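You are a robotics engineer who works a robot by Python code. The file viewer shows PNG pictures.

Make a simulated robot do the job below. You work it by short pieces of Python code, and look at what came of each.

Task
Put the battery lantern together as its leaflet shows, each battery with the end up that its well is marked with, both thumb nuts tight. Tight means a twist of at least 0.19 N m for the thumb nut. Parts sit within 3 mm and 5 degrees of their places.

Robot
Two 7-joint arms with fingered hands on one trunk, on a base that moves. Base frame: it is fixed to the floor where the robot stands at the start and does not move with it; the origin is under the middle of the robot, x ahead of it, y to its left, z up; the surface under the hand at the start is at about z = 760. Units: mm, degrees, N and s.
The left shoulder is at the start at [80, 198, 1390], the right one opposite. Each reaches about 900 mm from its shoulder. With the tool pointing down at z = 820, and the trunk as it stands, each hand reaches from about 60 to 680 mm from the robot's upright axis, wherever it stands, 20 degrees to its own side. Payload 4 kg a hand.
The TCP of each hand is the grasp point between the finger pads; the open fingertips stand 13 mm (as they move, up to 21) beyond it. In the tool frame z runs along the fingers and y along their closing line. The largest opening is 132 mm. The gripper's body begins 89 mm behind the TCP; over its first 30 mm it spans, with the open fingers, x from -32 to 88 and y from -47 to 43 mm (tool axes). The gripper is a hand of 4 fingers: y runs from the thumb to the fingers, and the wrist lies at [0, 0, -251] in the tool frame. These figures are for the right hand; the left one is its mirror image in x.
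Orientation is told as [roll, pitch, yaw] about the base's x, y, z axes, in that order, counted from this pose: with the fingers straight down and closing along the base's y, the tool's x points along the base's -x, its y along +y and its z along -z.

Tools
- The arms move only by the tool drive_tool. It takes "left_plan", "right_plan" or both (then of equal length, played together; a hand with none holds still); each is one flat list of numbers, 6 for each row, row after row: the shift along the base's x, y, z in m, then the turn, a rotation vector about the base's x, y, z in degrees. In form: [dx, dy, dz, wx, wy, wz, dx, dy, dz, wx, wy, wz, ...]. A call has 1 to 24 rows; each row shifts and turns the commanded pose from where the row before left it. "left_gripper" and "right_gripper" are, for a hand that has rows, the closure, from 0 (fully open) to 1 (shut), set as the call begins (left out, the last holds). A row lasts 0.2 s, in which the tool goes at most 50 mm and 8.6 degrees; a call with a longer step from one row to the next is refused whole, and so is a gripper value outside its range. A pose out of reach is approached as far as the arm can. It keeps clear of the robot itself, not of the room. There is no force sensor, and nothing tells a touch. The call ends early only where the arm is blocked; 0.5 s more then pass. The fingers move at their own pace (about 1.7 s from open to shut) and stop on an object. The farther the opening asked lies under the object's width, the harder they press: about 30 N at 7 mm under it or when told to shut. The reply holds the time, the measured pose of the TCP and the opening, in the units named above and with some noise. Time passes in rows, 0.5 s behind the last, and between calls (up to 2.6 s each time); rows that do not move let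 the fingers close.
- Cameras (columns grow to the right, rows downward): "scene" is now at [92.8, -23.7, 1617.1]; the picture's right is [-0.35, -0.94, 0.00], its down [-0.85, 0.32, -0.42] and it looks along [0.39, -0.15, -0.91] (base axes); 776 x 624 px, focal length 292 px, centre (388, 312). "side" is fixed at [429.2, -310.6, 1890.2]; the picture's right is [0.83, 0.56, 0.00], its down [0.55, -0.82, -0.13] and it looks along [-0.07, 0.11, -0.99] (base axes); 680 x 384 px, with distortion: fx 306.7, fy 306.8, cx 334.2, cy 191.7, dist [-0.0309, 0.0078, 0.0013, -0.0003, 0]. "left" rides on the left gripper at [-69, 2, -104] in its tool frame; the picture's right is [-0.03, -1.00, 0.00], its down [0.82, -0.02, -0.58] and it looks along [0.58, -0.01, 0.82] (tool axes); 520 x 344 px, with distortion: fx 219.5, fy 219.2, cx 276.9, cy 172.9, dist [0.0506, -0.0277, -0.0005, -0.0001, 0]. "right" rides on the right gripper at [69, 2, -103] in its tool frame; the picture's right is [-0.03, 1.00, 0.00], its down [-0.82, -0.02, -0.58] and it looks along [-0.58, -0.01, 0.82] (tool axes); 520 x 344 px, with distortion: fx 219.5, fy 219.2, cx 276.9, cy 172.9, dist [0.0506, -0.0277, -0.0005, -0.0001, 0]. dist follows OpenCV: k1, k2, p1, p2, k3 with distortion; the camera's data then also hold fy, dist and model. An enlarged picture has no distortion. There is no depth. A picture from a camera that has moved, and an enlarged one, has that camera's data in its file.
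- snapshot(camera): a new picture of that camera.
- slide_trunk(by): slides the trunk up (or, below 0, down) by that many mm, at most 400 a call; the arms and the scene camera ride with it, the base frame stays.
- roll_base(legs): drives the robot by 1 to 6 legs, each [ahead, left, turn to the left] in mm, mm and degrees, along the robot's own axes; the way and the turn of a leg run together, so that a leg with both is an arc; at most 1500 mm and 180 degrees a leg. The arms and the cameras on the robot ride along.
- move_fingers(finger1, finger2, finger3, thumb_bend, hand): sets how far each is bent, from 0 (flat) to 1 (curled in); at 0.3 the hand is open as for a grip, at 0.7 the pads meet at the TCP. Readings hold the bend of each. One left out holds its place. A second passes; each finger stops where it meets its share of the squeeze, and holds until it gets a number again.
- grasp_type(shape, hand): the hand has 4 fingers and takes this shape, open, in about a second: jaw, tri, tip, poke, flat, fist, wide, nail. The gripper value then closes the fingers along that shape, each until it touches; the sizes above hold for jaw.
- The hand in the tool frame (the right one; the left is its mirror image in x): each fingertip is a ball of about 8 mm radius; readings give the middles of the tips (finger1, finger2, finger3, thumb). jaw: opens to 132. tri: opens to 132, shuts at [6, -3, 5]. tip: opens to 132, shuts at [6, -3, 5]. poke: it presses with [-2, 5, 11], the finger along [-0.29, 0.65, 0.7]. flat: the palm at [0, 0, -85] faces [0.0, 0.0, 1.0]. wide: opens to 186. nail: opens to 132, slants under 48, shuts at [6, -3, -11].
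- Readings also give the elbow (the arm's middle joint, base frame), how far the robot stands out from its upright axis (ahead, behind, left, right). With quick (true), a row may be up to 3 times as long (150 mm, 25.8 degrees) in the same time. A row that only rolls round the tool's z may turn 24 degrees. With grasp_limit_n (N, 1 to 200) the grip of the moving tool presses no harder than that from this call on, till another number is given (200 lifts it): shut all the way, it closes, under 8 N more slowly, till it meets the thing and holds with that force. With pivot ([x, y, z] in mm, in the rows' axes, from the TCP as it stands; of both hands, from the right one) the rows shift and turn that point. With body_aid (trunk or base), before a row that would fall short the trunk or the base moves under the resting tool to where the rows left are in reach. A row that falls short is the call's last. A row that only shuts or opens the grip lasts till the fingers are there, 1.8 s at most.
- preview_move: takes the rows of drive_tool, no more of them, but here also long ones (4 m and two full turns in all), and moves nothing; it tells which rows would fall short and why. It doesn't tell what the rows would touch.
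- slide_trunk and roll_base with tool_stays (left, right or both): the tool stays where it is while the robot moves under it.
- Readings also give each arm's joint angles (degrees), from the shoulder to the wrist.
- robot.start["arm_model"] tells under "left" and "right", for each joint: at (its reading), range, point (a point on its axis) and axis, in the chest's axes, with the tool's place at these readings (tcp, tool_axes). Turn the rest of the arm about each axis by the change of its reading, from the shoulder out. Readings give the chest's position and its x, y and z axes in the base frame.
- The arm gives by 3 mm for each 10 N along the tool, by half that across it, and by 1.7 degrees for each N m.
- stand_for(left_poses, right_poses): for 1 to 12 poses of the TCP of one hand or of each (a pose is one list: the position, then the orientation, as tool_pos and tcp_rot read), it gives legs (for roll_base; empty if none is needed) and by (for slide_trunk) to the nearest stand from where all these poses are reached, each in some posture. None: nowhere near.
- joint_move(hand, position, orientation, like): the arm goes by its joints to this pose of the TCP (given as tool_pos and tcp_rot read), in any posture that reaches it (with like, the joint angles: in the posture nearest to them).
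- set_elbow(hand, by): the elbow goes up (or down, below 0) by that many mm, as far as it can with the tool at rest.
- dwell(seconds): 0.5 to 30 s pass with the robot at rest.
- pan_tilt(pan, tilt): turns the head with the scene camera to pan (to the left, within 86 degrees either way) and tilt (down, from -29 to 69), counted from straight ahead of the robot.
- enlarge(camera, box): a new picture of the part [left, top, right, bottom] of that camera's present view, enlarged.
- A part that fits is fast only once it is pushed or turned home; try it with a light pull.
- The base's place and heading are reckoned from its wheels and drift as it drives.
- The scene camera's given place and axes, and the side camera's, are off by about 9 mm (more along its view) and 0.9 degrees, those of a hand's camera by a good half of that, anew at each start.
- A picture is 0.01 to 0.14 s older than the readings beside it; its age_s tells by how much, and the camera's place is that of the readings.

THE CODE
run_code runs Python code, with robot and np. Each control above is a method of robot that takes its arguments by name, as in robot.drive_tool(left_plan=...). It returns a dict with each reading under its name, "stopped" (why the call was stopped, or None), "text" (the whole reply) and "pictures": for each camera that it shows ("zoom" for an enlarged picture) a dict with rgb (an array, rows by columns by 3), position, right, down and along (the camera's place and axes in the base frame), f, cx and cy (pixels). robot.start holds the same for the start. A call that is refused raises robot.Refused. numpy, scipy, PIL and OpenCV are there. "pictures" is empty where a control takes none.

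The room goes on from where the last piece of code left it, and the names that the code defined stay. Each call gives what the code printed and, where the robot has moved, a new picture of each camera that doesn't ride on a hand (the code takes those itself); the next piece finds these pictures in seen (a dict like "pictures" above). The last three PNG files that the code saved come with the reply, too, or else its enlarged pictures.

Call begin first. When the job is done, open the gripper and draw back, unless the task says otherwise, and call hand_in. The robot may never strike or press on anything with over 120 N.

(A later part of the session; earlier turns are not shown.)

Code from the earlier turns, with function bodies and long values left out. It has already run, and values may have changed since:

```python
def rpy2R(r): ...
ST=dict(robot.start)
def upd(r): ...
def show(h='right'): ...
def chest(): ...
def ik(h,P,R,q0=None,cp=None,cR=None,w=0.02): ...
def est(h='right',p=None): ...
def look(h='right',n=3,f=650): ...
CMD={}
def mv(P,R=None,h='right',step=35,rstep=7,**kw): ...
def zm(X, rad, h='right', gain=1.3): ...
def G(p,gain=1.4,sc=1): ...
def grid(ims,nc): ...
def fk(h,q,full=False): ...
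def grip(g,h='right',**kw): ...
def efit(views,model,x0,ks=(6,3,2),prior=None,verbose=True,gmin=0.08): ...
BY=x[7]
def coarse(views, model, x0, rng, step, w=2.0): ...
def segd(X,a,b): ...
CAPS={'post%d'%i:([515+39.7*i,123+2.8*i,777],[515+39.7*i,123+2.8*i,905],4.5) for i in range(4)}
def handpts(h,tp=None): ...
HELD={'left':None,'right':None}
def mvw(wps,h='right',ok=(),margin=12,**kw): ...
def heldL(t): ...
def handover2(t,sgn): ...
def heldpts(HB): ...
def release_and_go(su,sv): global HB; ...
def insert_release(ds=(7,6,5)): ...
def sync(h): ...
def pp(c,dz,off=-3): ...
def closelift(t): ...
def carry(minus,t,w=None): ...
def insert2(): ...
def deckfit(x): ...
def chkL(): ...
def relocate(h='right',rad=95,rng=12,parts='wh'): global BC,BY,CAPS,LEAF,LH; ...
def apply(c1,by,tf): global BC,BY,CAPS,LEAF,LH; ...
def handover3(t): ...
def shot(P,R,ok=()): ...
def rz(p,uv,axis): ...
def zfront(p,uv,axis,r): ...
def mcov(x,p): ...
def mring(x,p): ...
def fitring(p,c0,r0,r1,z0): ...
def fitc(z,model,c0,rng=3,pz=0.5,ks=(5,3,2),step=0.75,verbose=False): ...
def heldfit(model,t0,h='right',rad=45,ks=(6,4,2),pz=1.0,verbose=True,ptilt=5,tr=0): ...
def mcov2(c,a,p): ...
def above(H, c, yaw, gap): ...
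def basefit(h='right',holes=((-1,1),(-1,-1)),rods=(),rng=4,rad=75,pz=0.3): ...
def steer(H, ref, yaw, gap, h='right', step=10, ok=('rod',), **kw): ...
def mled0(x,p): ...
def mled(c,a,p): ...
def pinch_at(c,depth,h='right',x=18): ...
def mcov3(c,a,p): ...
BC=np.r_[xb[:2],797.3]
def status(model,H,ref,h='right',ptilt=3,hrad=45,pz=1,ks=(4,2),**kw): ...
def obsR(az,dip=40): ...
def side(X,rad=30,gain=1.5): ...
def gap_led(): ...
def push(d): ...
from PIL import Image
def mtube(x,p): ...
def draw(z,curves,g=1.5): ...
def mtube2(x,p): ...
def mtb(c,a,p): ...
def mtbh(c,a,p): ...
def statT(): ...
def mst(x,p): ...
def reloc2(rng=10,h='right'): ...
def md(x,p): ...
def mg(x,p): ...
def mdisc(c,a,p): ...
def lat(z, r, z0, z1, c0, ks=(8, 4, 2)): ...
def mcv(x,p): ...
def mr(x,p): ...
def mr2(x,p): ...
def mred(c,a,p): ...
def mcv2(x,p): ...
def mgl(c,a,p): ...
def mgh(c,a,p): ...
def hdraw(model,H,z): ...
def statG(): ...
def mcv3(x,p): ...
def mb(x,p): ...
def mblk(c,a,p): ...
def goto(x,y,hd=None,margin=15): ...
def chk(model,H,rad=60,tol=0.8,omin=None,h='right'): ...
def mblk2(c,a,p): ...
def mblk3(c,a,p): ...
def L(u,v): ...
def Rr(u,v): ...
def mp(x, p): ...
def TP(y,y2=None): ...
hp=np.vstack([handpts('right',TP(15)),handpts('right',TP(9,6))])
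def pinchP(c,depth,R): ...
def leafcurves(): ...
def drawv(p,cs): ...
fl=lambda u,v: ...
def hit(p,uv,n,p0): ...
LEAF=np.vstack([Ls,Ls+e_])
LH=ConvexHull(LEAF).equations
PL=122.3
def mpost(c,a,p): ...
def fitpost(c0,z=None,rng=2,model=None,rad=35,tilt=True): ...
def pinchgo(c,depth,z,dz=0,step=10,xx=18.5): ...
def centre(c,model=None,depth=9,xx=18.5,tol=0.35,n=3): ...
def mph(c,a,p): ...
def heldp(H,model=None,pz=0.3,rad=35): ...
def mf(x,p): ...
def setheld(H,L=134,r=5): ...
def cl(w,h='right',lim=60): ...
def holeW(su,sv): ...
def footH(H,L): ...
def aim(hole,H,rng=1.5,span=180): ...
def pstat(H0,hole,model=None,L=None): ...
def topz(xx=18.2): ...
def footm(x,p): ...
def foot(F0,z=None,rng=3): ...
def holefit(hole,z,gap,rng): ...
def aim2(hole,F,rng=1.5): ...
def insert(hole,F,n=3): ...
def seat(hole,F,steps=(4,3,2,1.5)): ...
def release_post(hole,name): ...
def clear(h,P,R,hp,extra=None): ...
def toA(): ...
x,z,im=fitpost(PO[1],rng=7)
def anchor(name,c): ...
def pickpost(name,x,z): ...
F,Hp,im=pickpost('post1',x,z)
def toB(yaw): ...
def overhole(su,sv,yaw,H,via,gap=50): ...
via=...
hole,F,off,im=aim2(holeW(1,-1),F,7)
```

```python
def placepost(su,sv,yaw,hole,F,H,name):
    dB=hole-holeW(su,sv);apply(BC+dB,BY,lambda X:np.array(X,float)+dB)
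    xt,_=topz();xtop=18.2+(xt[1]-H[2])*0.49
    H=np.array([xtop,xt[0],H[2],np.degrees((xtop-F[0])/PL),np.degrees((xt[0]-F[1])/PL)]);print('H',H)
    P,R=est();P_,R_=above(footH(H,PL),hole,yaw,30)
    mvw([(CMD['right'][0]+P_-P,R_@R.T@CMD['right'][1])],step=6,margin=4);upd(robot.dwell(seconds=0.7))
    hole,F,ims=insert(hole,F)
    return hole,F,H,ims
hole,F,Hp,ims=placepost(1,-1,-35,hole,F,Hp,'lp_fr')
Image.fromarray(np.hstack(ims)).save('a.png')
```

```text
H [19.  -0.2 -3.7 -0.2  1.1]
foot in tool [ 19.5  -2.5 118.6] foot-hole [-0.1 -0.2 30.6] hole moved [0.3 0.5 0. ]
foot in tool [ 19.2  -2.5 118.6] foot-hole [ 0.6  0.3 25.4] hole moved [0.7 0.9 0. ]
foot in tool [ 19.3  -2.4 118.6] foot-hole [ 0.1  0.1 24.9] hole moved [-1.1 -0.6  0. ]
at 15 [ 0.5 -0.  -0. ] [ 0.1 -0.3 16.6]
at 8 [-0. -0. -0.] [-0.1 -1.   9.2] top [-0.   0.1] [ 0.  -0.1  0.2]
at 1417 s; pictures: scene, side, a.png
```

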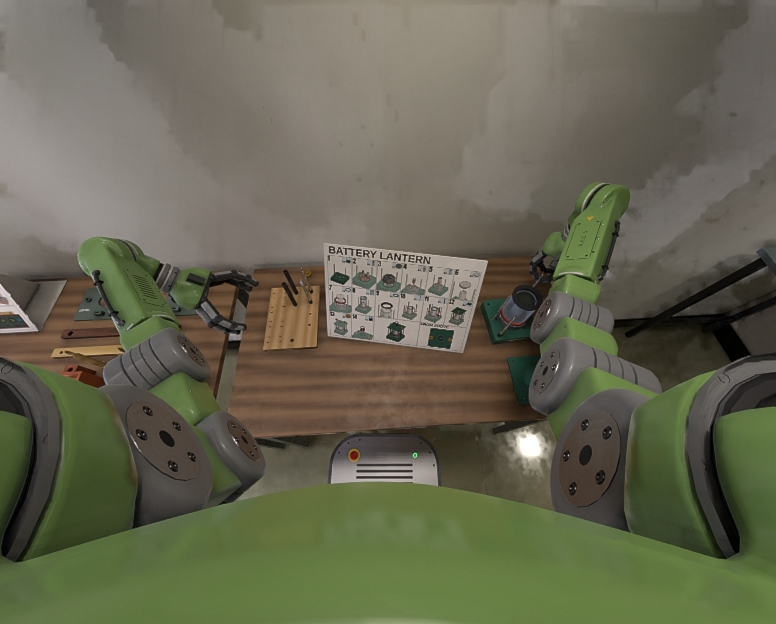

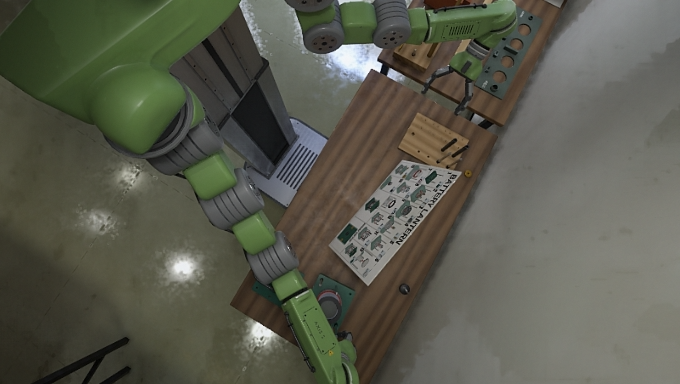

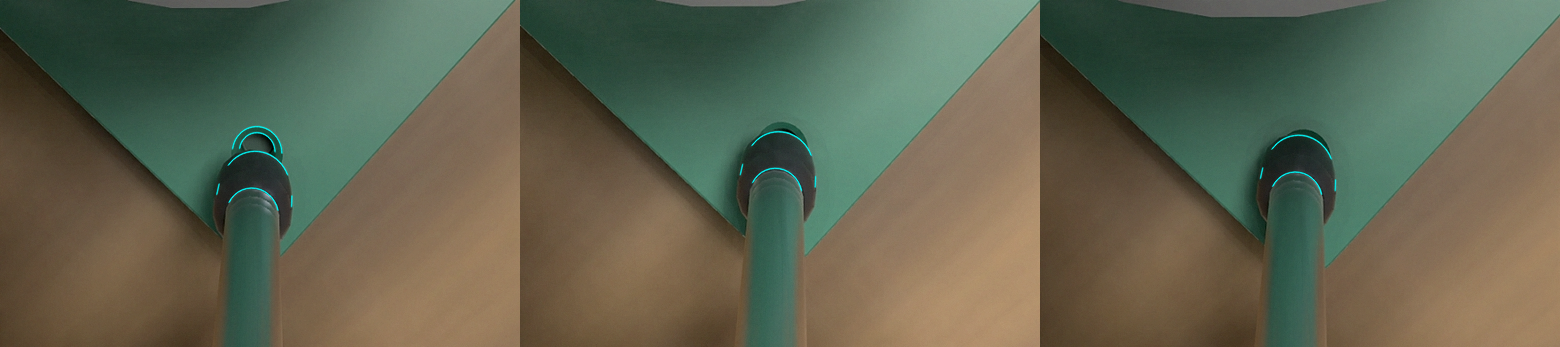

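```python
ims=seat(hole,F,steps=(4,3,2,1.5,1.5))
F2,z=foot(F,rng=2);e=z['P']+z['R']@F2-hole
assert e[2]<2
i1=release_post(hole,'lp_fr')
Image.fromarray(np.hstack([ims[-1],i1])).save('a.png')
```

```text
foot-hole [-0.3 -0.5  5.2] foot in hand [ 0.2  0.1 -0. ] top [-0.  -0.1] cmd-meas [ 0.1 -0.3  0.2]
foot-hole [-0.4 -0.9  1.8] foot in hand [ 0.3  0.4 -0. ] top [-0.  -0.1] cmd-meas [0.3 0.2 0.7]
foot-hole [ 0.5 -0.1 -0. ] foot in hand [ 0.5  0.4 -0. ] top [-0.  -0.1] cmd-meas [-0.7 -0.4  0.5]
foot-hole [ 1.4 -1.  -1. ] foot in hand [ 0.1  0.8 -0. ] top [-0.  -0.2] cmd-meas [-1.1  0.6 -0.1]
foot-hole [ 1.2 -0.5 -1. ] foot in hand [ 0.4  0.6 -0. ] top [-0.2 -0.4] cmd-meas [-1.4  0.2 -1.5]
post top rel hole [  0.7   0.1 122.3] lean(mm over 120) [0. 0.]
at 1428 s; pictures: scene, side, a.png
```

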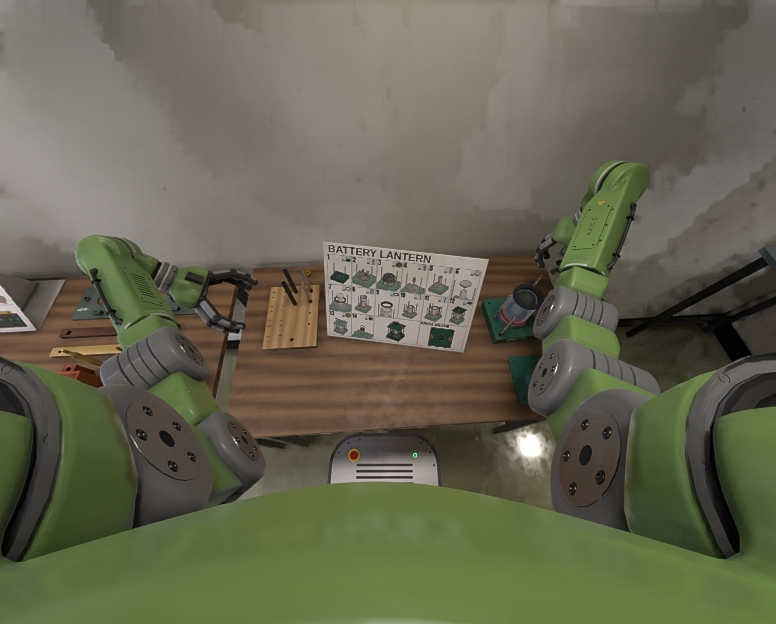

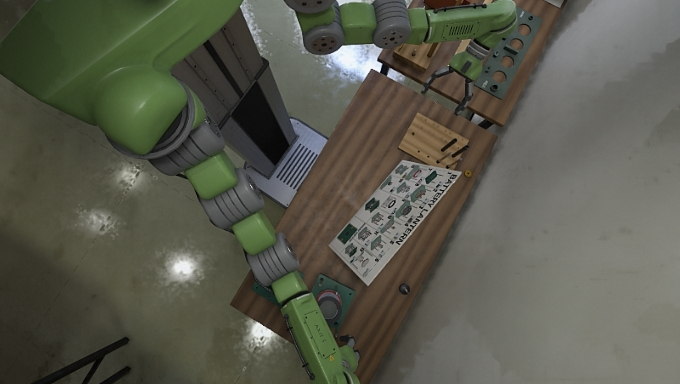

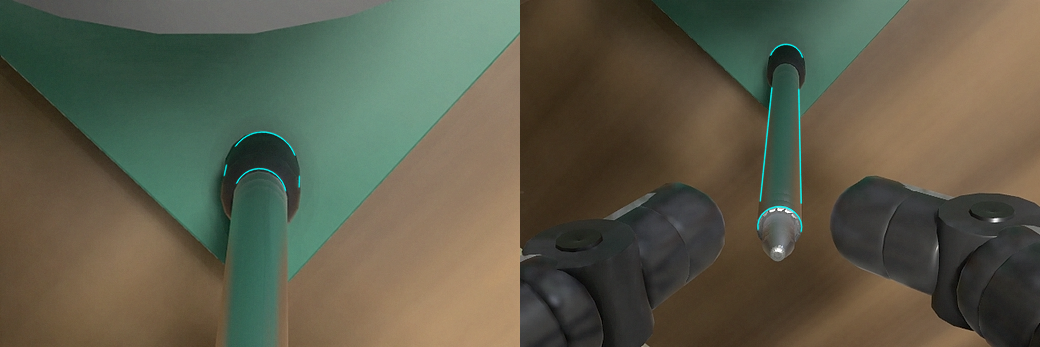

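```python
w=[((600,-545,985),None),((500,-470,985),[0,0,10])];cl(w);mvw(w,step=25);upd(robot.dwell(seconds=0.5))
pr=look('right')
cs=[np.linspace(LEAF[i],LEAF[j],14) for i,j in((6,7),(7,8),(8,9),(2,7),(1,6))]
Image.fromarray(drawv(pr,cs)).save('b.png')
w=[((450,-380,975),[0,0,60])];mvw(w,step=25)
def toA(yaw):
    w=[((450,-330,975),None),((440,-200,975),None),((385,-30,985),[0,0,yaw])];cl(w);mvw(w,step=25)
    goto(130,-20)
def hover(name,yaw,zt=899.3,model=None):
    c=np.r_[CAPS[name][0][:2],zt];R=rpy2R([0,0,yaw]);P=pinchP(c,9,R)
    w=[((505,125,975),R),(P+[0,0,70],R),(P+[0,0,45],R)];cl(w);mvw(w,step=20);upd(robot.dwell(seconds=0.5));show('right')
    x,z,im=fitpost(c,rng=8,model=model);print(x,x[:3]-c);return x,z,np.hstack([im,side(c,60)])
toA(130)
x,z,im=hover('post2',170)
Image.fromarray(im).save('a.png')
```

```text
every row is in reach {'leaflet': 55, 'lp_nl': 42, 'lp_fr': 34, 'rod+1': 37, 'rod-1': 36, 'lan': 50}
every row is in reach {'leaflet': 52}
left {}
right {'leaflet': 63}
base [  20.8 -119.2    1.4] -> [127.1, -23.4, 1.3] None
every row is in reach {'leaflet': 21, 'post2': 21, 'post3': 35, 'sl0': 37, 'sl1': 46}
right pos [577.7 136.9 940.4] rot [ -0.1   0.  169.7] open 18.8 q [-43.   13.5  43.2  45.1 134.9 127.  -80.6] t 1444.0
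[591.3 131.8 899.3  -0.2   0.1] [-5.1 -0.5  0. ]
at 1444 s; pictures: scene, side, b.png, a.png
```

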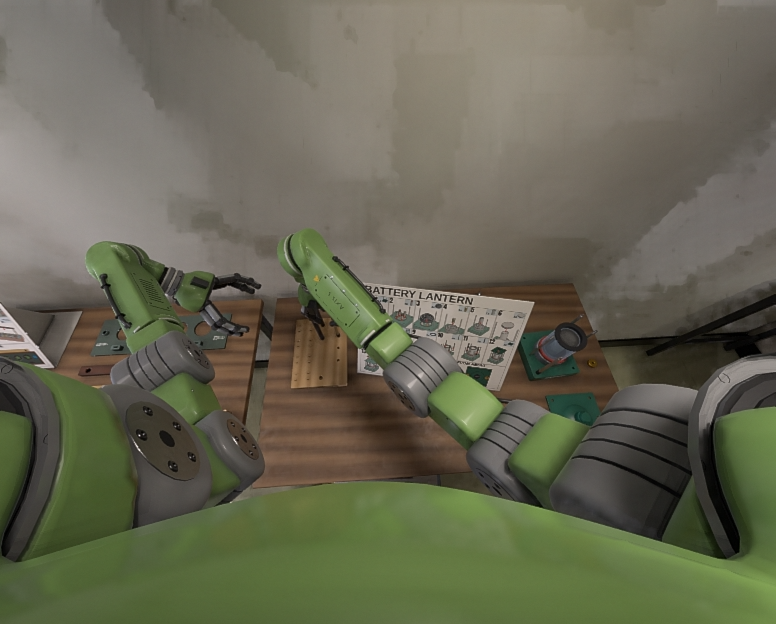

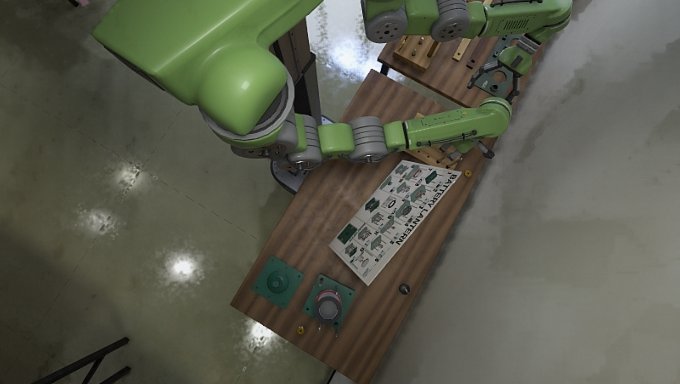

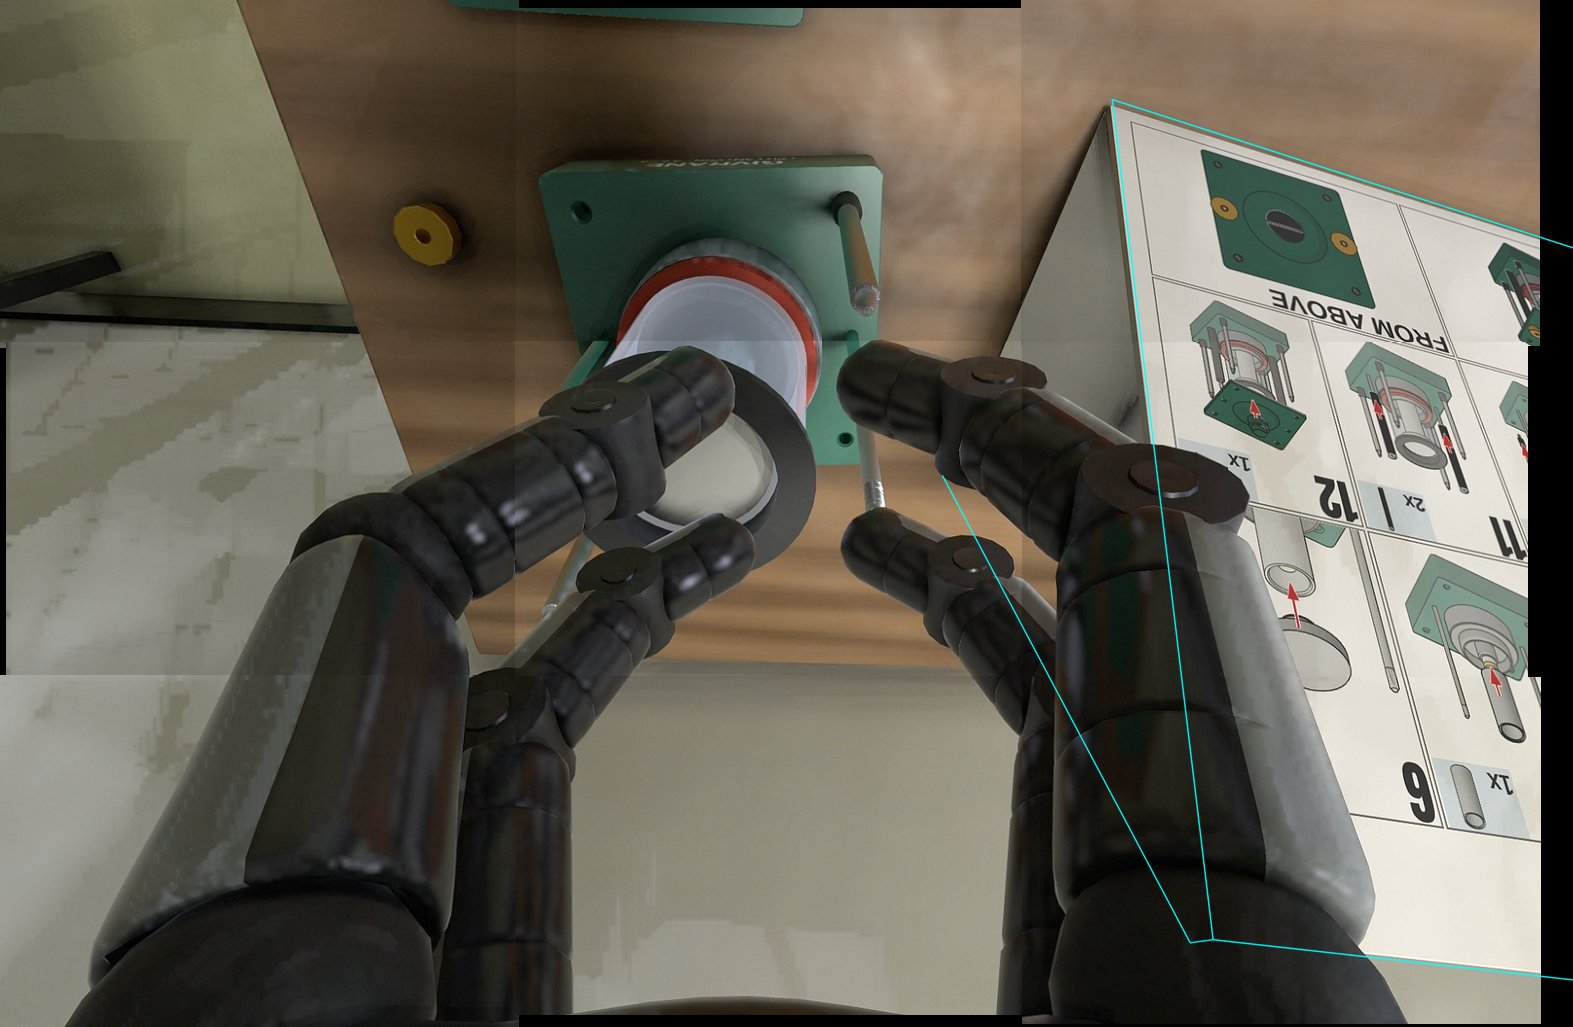

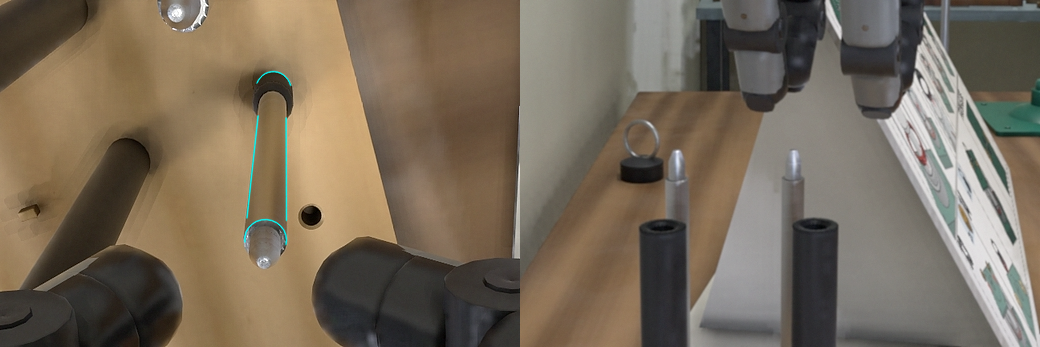

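```python
def fitpost(c0,z=None,rng=2,model=None,rad=35,pt=0.05):
    model=model or mpost
    z=z or zm(np.array(c0)-[0,0,25],rad)
    m=lambda x,p:model(np.array([x[0],x[1],x[2]]),[x[3]/120,x[4]/120,1],p)
    x=coarse([z],m,np.r_[c0,0,0],{0:max(rng,2),1:max(rng,2)},0.4,w=1.5)
    x=efit([z],m,x,ks=(3,2),prior=[9,9,0.05,pt,pt],verbose=False);return x,z,draw(z,m(x,z))
F,Hp,im=pickpost('post2',x,z);print(Hp)
Image.fromarray(im).save('a.png')
assert abs(Hp[3])<2 and abs(Hp[4])<3
toB(100)
via=[((430,-200,975),[0,0,50]),((440,-390,972),[0,0,10]),((430,-500,972),[0,0,-10]),((450,-610,972),[0,0,-20]),((600,-610,972),None),((660,-560,972),[0,0,0]),((660,-470,972),[0,0,12])]
P_,R_=above(footH(Hp,PL),holeW(1,1),12,50);cl(via+[(P_,R_)])
```

```text
anchor [-5.1 -0.5  0. ]
{'leaflet': 21, 'post3': 24, 'sl0': 10, 'sl1': 22}
  in tool [18.4  0.1 -4.6] lean [-0.  0.]
[[17.6, 9.9, 6.5], [-18.4, 5.6, 3.5], [-17.2, -6.5, 3.8], [19.4, -9.0, 5.4]]
foot [ 18.3   0.4 117.7]
foot [ 17.8   0.5 117.7] top [ 0.7 -6.3] z at pick -4.5698016276573155
[18.2  0.7 -4.6  0.2  0.1]
every row is in reach {'leaflet': 19, 'table': 35, 'post3': 27, 'sl0': 33, 'sl1': 43}
left {}
right {'leaflet': 46}
base [127.1 -23.4   1.3] -> [21.4, -113.8, 1.0] None
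every row is in reach {'leaflet': 19, 'lp_nl': 37, 'lp_fr': 25, 'rod+1': 47, 'rod-1': 35, 'lan': 30}
at 1461 s; pictures: scene, side, a.png
```

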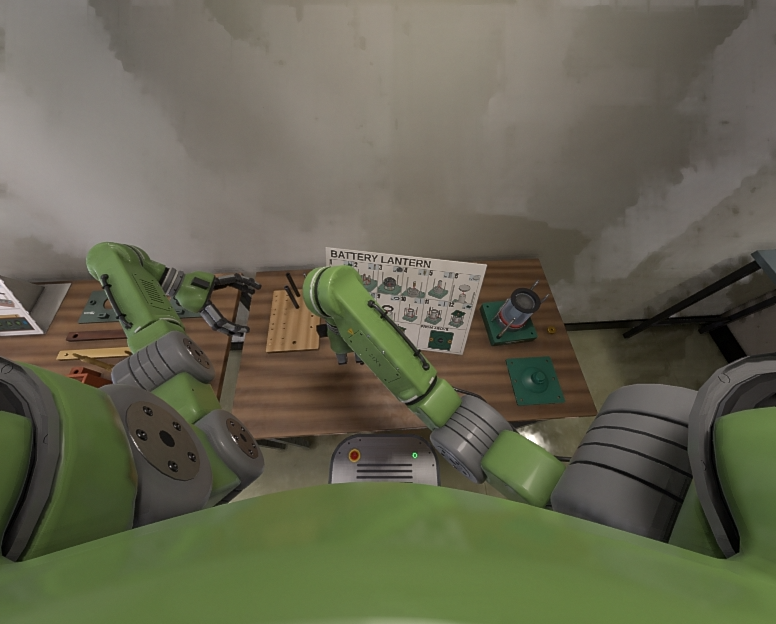

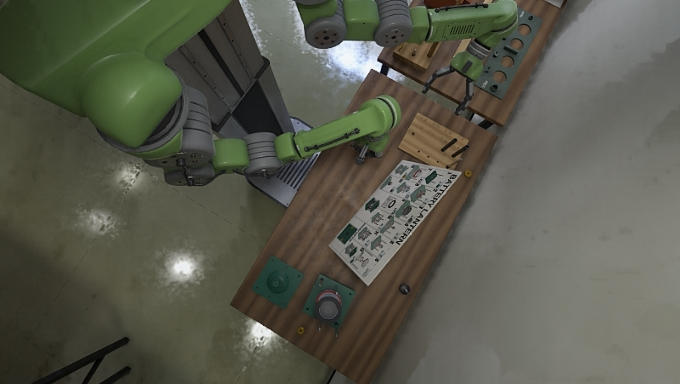

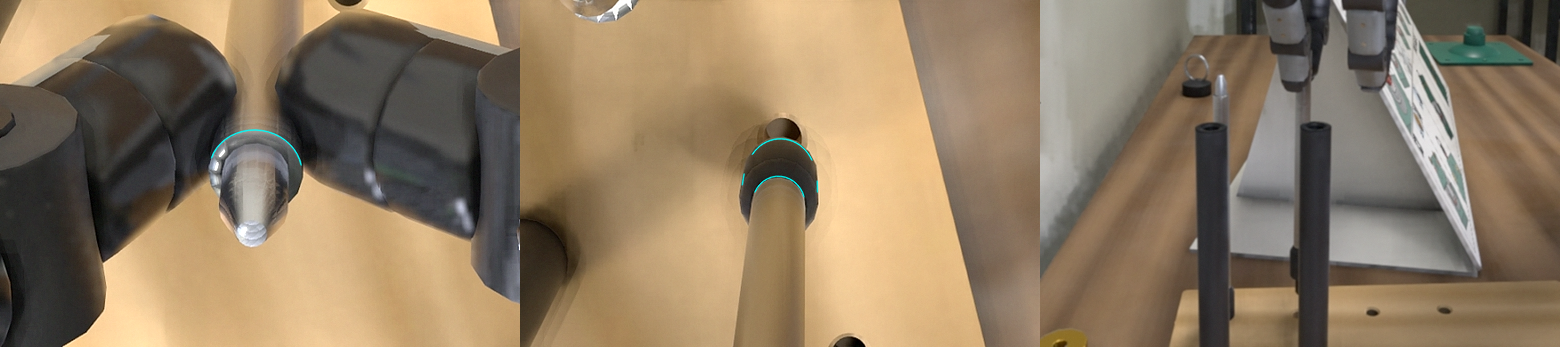

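```python
dB=np.array([4.5,0,0]);apply(BC+dB,BY,lambda X:np.array(X,float)+dB)
via=[((435,-200,975),[0,0,50]),((445,-390,972),[0,0,10]),((435,-500,972),[0,0,-10]),((455,-612,972),[0,0,-20]),((605,-612,972),None),((665,-560,972),[0,0,0]),((662,-470,972),[0,0,12])]
overhole(1,1,12,Hp,via)
hole,F,off,im=aim2(holeW(1,1),F,7)
print({k:round(v) for k,v in clear('right',CMD['right'][0]-off,CMD['right'][1],handpts('right')).items() if v<30})
Image.fromarray(np.hstack([im,topz()[1]])).save('a.png')
```

```text
every row is in reach {'leaflet': 19, 'lp_nl': 37, 'lp_fr': 25, 'rod+1': 47, 'rod-1': 37, 'lan': 30}
right pos [ 611.1 -436.2  964.9] rot [-0.1  0.3 11.7] open 0.0 q [ 15.3  23.3  25.   61.7 124.3 142.1   8.6] t 1474.6
foot in tool [ 17.6  -0.6 117.7] foot-hole [-0.1 -3.6 50.4] hole moved [1.3 0.9 0. ]
{'leaflet': 13, 'lan': 16}
at 1475 s; pictures: scene, side, a.png
```

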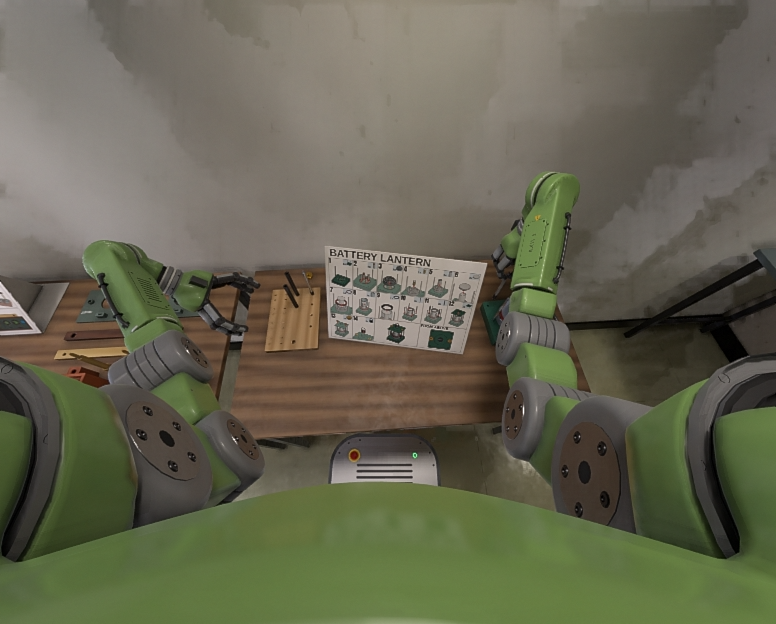

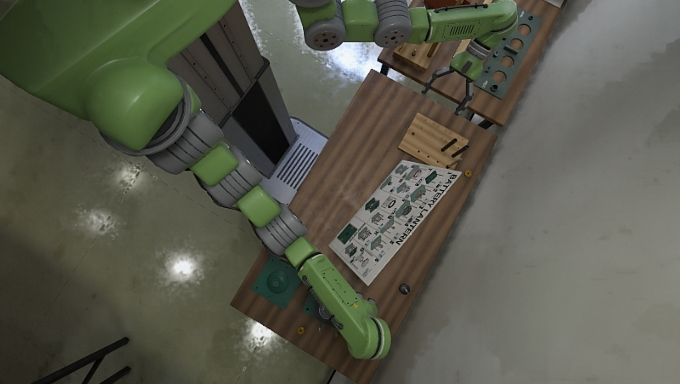

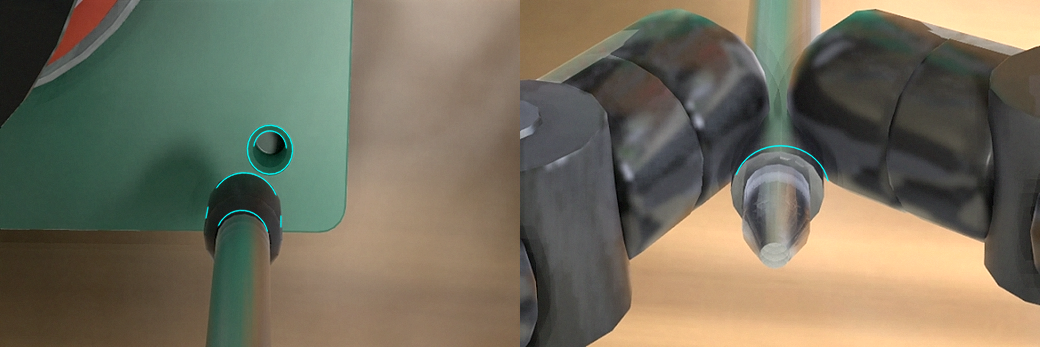

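```python
dB=hole-holeW(1,1);apply(BC+dB,BY,lambda X:np.array(X,float)+dB)
mv(CMD['right'][0]-[off[0],off[1],off[2]-25],step=10)
hole,F,off,i1=aim2(hole,F,1.5);print(ST['right_fingertips']);t0,i0=topz()
assert np.hypot(*off[:2])<2.5
mv(CMD['right'][0]-[off[0],off[1],off[2]-15],step=10)
F2,z=foot(F);print('at 15',F2-F,z['P']+z['R']@F2-hole);i2=draw(z,footm(F2,z),1.8)
mv(CMD['right'][0]-[0,0,8],step=4)
F2,z=foot(F);t1,i4=topz();print('at 7',F2-F,z['P']+z['R']@F2-hole,'top',t0,t1,CMD['right'][0]-z['P']);i3=draw(z,footm(F2,z),1.8)
Image.fromarray(grid([i1,i2,i3,i4],2)).save('a.png')
```

```text
foot in tool [ 17.9   0.1 117.7] foot-hole [-0.6  0.8 25. ] hole moved [-1.   0.1  0. ]
[[17.4, 8.9, 5.9], [-18.4, 5.6, 3.5], [-17.2, -6.5, 3.8], [18.8, -7.8, 4.4]]
at 15 [-0.6 -0.5 -0. ] [ 1.  -1.5 15.5]
at 7 [-0.3 -0.2 -0. ] [0.7 0.3 6.4] top [ 1.3 -9.1] [ 1.3 -9.2] [-0.   0.6  0.2]
at 1477 s; pictures: scene, side, a.png
```

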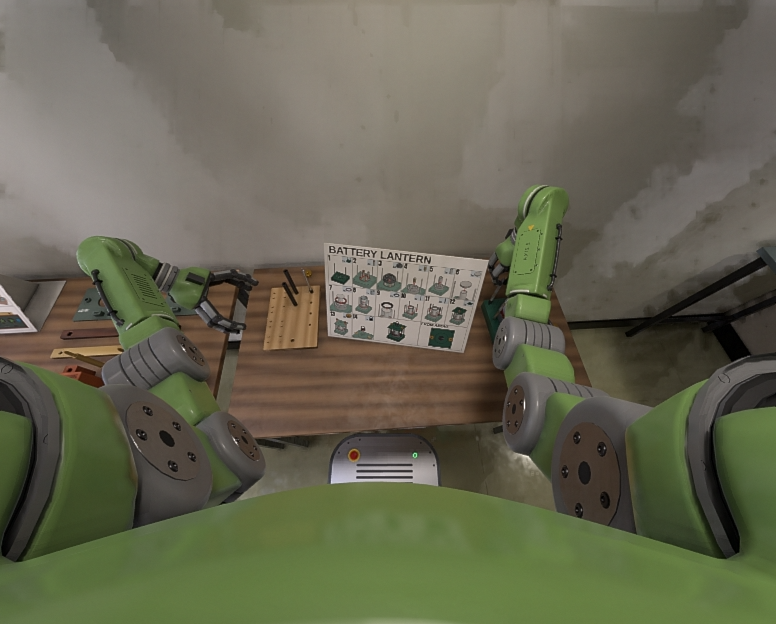

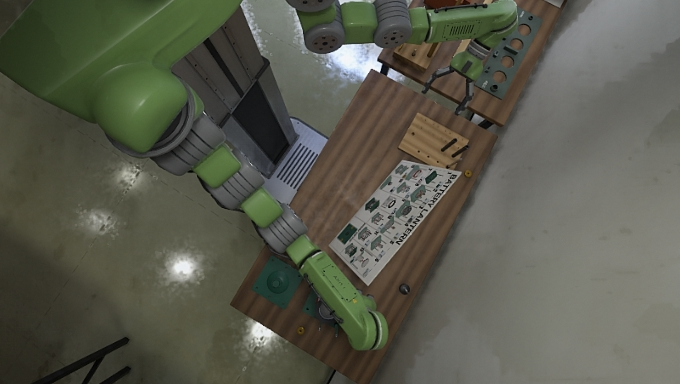

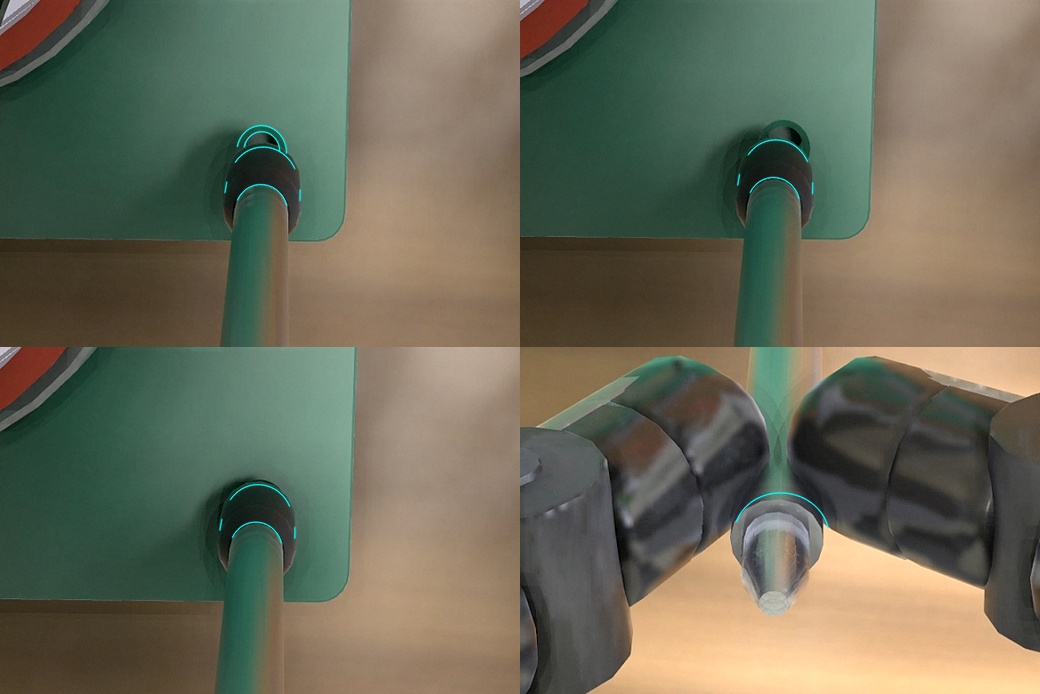

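```python
mv(CMD['right'][0]+CMD['right'][1][:,0]*2.0-[0,0,3],step=2)
F=F+[-1.5,0,0]
ims=seat(hole,F,steps=(2.5,1.5,1.5))
F2,z=foot(F,rng=2);e=z['P']+z['R']@F2-hole
assert e[2]<2
mv(CMD['right'][0]+[0,0,1.5]);grip(0.88);upd(robot.dwell(seconds=0.7));HELD['right']=None
mv(CMD['right'][0]+[0,0,8],step=4);x,z,i1=fitpost(hole+[0,0,PL],rng=3,pt=2);print('post top rel hole',x[:3]-hole,'lean',x[3:])
mv(CMD['right'][0]+[0,0,52],step=10);CAPS['lp_fl']=(hole.copy(),hole+[0,0,129],3.8)
Image.fromarray(np.hstack([ims[-1],i1])).save('a.png')
```

```text
foot-hole [ 0.3 -0.6  1.8] foot in hand [ 0.2  0.4 -0. ] top [-0.1 -0.2] cmd-meas [-0.8  1.9 -0.7]
foot-hole [-0.9 -0.1  0.2] foot in hand [-0.   0.3 -0. ] top [ 0.5 -2.1] cmd-meas [ 0.6  1.3 -0.6]
post top rel hole [ -0.5   0.6 122.3] lean [0.3 0. ]
at 1486 s; pictures: scene, side, a.png
```

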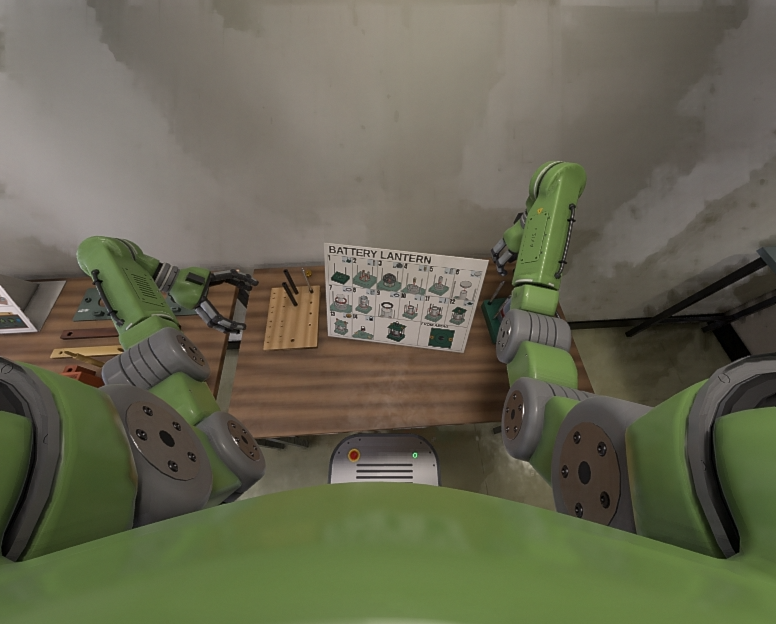

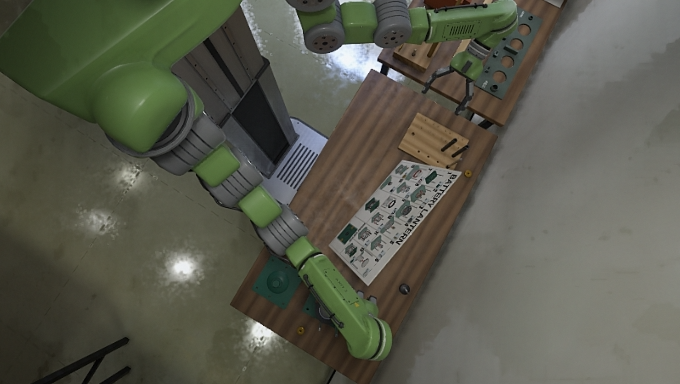

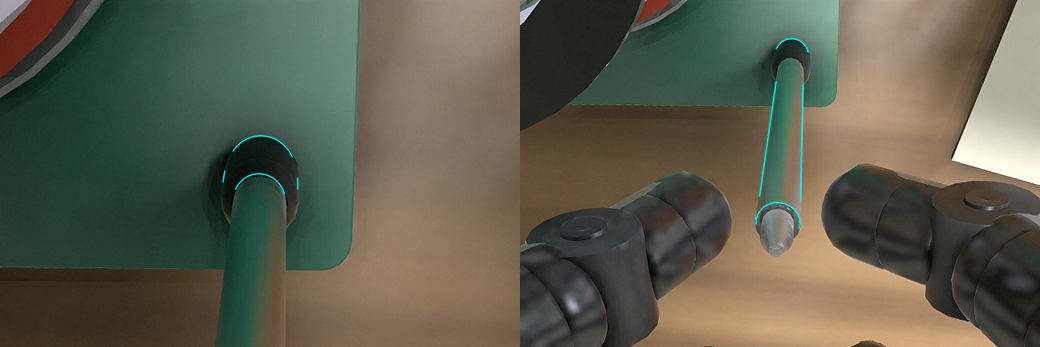

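```python
w=[((590,-460,985),None),((500,-470,985),None),((450,-380,975),None)];cl(w);mvw(w,step=25)
c=np.r_[CAPS['post3'][0][:2],899.3]
for y in range(-60,20,10):
    R=rpy2R([0,0,y]);d=clear('right',pinchP(c,9,R),R,hp);d.pop('post3');print(y,{k:round(v) for k,v in d.items() if v<30})
toA(-20)
x,z,im=hover('post3',-25)
Image.fromarray(im).save('a.png')
```

```text
every row is in reach {'leaflet': 16, 'lp_nl': 40, 'lp_fl': 36, 'rod+1': 33, 'lan': 49}
-60 {'leaflet': 19, 'sl1': 29}
-50 {'leaflet': 17, 'sl1': 25}
-40 {'leaflet': 17, 'sl1': 21}
-30 {'leaflet': 19, 'sl1': 16}
-20 {'leaflet': 22, 'sl1': 12}
-10 {'leaflet': 28, 'sl1': 8}
0 {'leaflet': 30, 'sl1': 6}
10 {'sl1': 7}
every row is in reach {'leaflet': 57}
left {}
right {'leaflet': 68}
base [  21.3 -113.8    1. ] -> [128.6, -23.7, 1.3] None
every row is in reach {'leaflet': 14, 'post3': 21, 'sl0': 58, 'sl1': 37}
right pos [652.  128.3 941.6] rot [  0.3  -0.1 -24.8] open 16.9 q [-37.1  39.    6.   55.8 136.2 125.  109.2] t 1500.1
[630.5 138.7 899.3   0.   -0. ] [-5.7  2.3  0. ]
at 1500 s; pictures: scene, side, a.png
```

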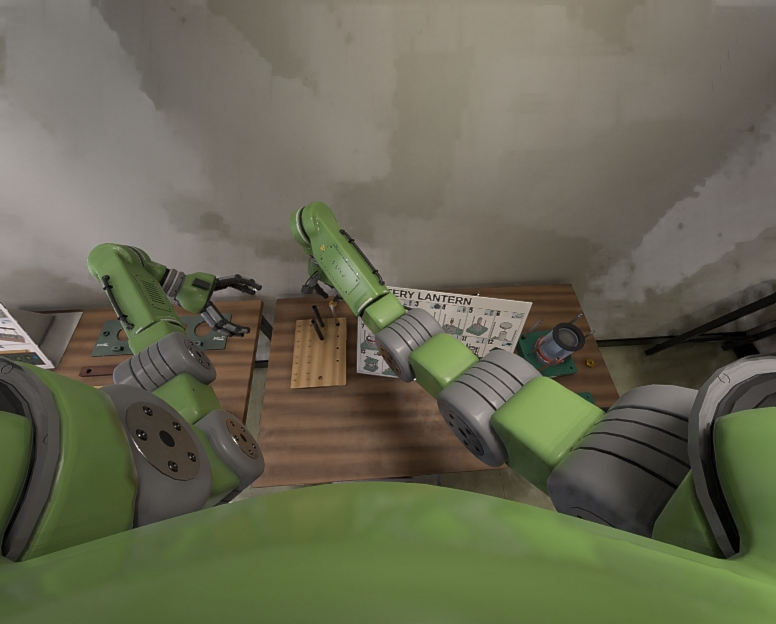

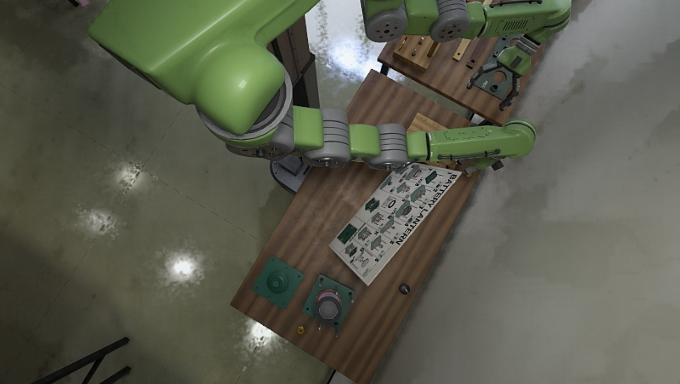

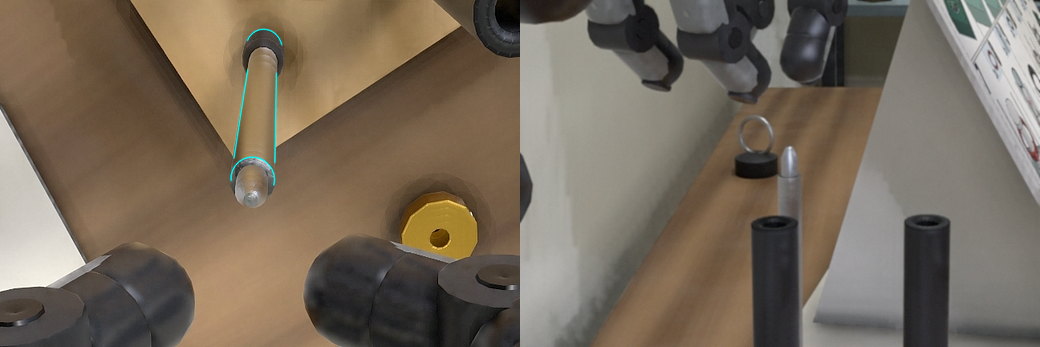

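```python
def armclear(P,R,h='right'):
    q,e=ik(h,P,R);cp,cR=chest();pts=fk(h,q,True)[2]@cR.T+cp
    seg=np.vstack([np.linspace(pts[i],pts[i+1],10) for i in range(2,6)])
    d=(seg@LH[:,:3].T+LH[:,3]).max(1);return round(d.min()),np.round(seg[d.argmin()]),np.round(q)
print(armclear(*CMD['right']),armclear(CMD['right'][0]-[0,0,46],CMD['right'][1]))
zl=zm((600,60,1060),120,'left');Image.fromarray(G(zl,1.3)[::-1,::-1]).resize((1040,694)).save('a.png')
```

```text
(95, array([ 653.,  129., 1122.]), array([-37.,  40.,   5.,  55., 137., 124., 110.])) (78, array([ 653.,  129., 1076.]), array([-37.,  42.,   0.,  50., 143., 112., 117.]))
at 1500 s; pictures: a.png
```

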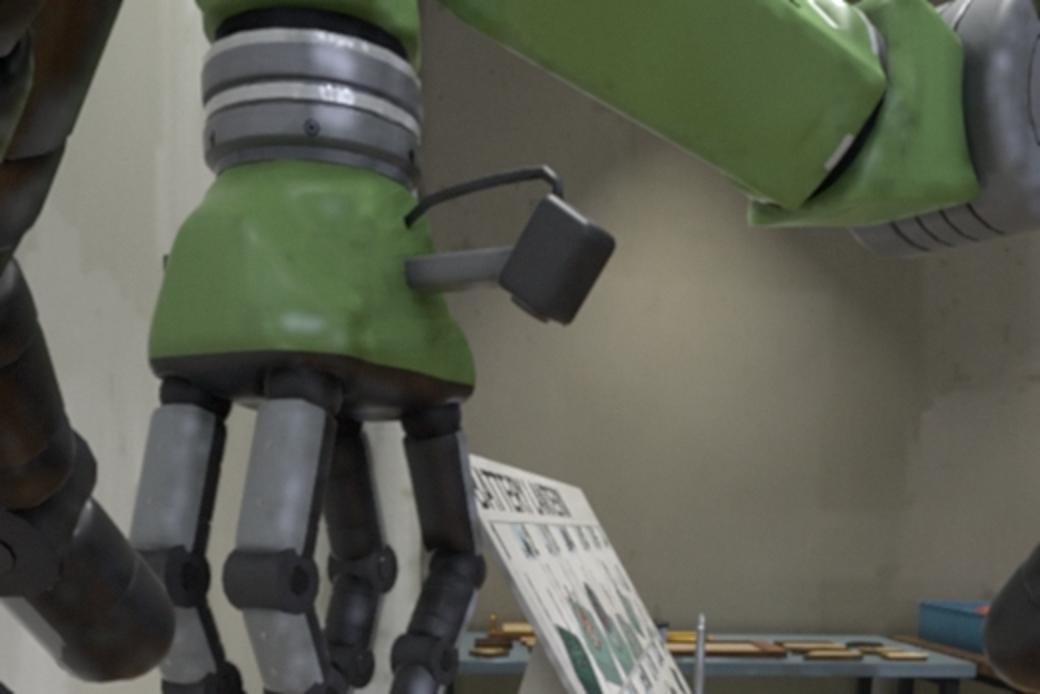

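```python
def pickpost(name,x,z,xx=18.9):
    if name in CAPS:anchor(name,x[:3]);CAPS.pop(name)
    if ST['right_opening']>18:grip(0.88);upd(robot.dwell(seconds=0.5))
    R=z['R'];print({k:round(v) for k,v in clear('right',pinchP(x[:3],9,R),R,handpts('right')).items() if v<30})
    pinchgo(x[:3],9,z,dz=22,xx=xx);x,z,i1=fitpost(x[:3],rng=1.5)
    pinchgo(x[:3],9,z,step=6,xx=xx);t=centre(x[:3],xx=xx,tol=0.3,n=4)
    grip(1.0,grasp_limit_n=7);upd(robot.dwell(seconds=0.5));grip(1.0,grasp_limit_n=12);upd(robot.dwell(seconds=0.5));print(ST['right_fingertips'])
    F=t+[0,0,PL];F,z=foot(F);print('foot',F)
    mv(CMD['right'][0]+[0,0,22],step=3);upd(robot.dwell(seconds=1));F,z=foot(F,rng=5);xt,it=topz();xtop=18.2+(xt[1]-t[2])*0.49;print('foot',F,'top x',xtop,'y',xt[0])
    H=np.array([xtop,xt[0],t[2],np.degrees((xtop-F[0])/PL),np.degrees((xt[0]-F[1])/PL)]);setheld(H)
    return F,H,np.hstack([it,draw(z,footm(F,z),1.8),side(x[:3]-[0,0,45],90)])
F,Hp,im=pickpost('post3',x,z);print(Hp)
Image.fromarray(im).save('a.png')
assert abs(Hp[3])<2 and abs(Hp[4])<3 and abs(Hp[0]-18.7)<1.5
toB(-30)
dB=np.array([5,-1,0]);apply(BC+dB,BY,lambda X:np.array(X,float)+dB)
via=[((440,-200,975),[0,0,-40]),((448,-390,972),[0,0,-60]),((435,-500,972),[0,0,-100]),((455,-570,972),[0,0,-125])]
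overhole(-1,-1,-125,Hp,via)
hole,F,off,im=aim2(holeW(-1,-1),F,7);xt,it=topz();print('top x',18.2+(xt[1]-Hp[2])*0.49)
Image.fromarray(np.hstack([im,it])).save('b.png')
```

```text
anchor [-5.7  2.3  0. ]
{'leaflet': 20, 'sl1': 13}
  in tool [18.3  0.7 -4.5] lean [ 0. -0.]
  in tool [18.5  0.4 -4.5] lean [ 0. -0.]
  in tool [19.4 -0.4 -5.6] lean [-0.  0.]
  in tool [19.3 -0.3 -5.7] lean [-0.  0.]
[[18.0, 8.7, 5.1], [-18.5, 5.8, 3.9], [-18.1, -6.5, 4.9], [19.9, -10.0, 5.8]]
foot [ 19.    0.8 116.6]
foot [ 19.1   0.7 116.6] top x 18.81236673671871 y -0.5797483926690866
[18.8 -0.6 -5.7 -0.2 -0.6]
every row is in reach {'leaflet': 12, 'table': 35, 'sl0': 36, 'sl1': 33}
left {}
right {'leaflet': 65}
base [128.6 -23.7   1.3] -> [20.1, -118.8, 1.4] None
every row is in reach {'leaflet': 27, 'lp_nl': 36, 'rod-1': 42, 'lan': 30}
right pos [ 488.6 -577.1  962.4] rot [  -0.3   -0.2 -125. ] open 3.8 q [ 36.2  15.6  20.2  79.1 114.7 154.  114.8] t 1528.1
foot in tool [ 19.   -0.4 116.6] foot-hole [-1.4  0.5 49.4] hole moved [ 0.5 -2.5  0. ]
top x 18.847573873338497
at 1528 s; pictures: scene, side, a.png, b.png
```

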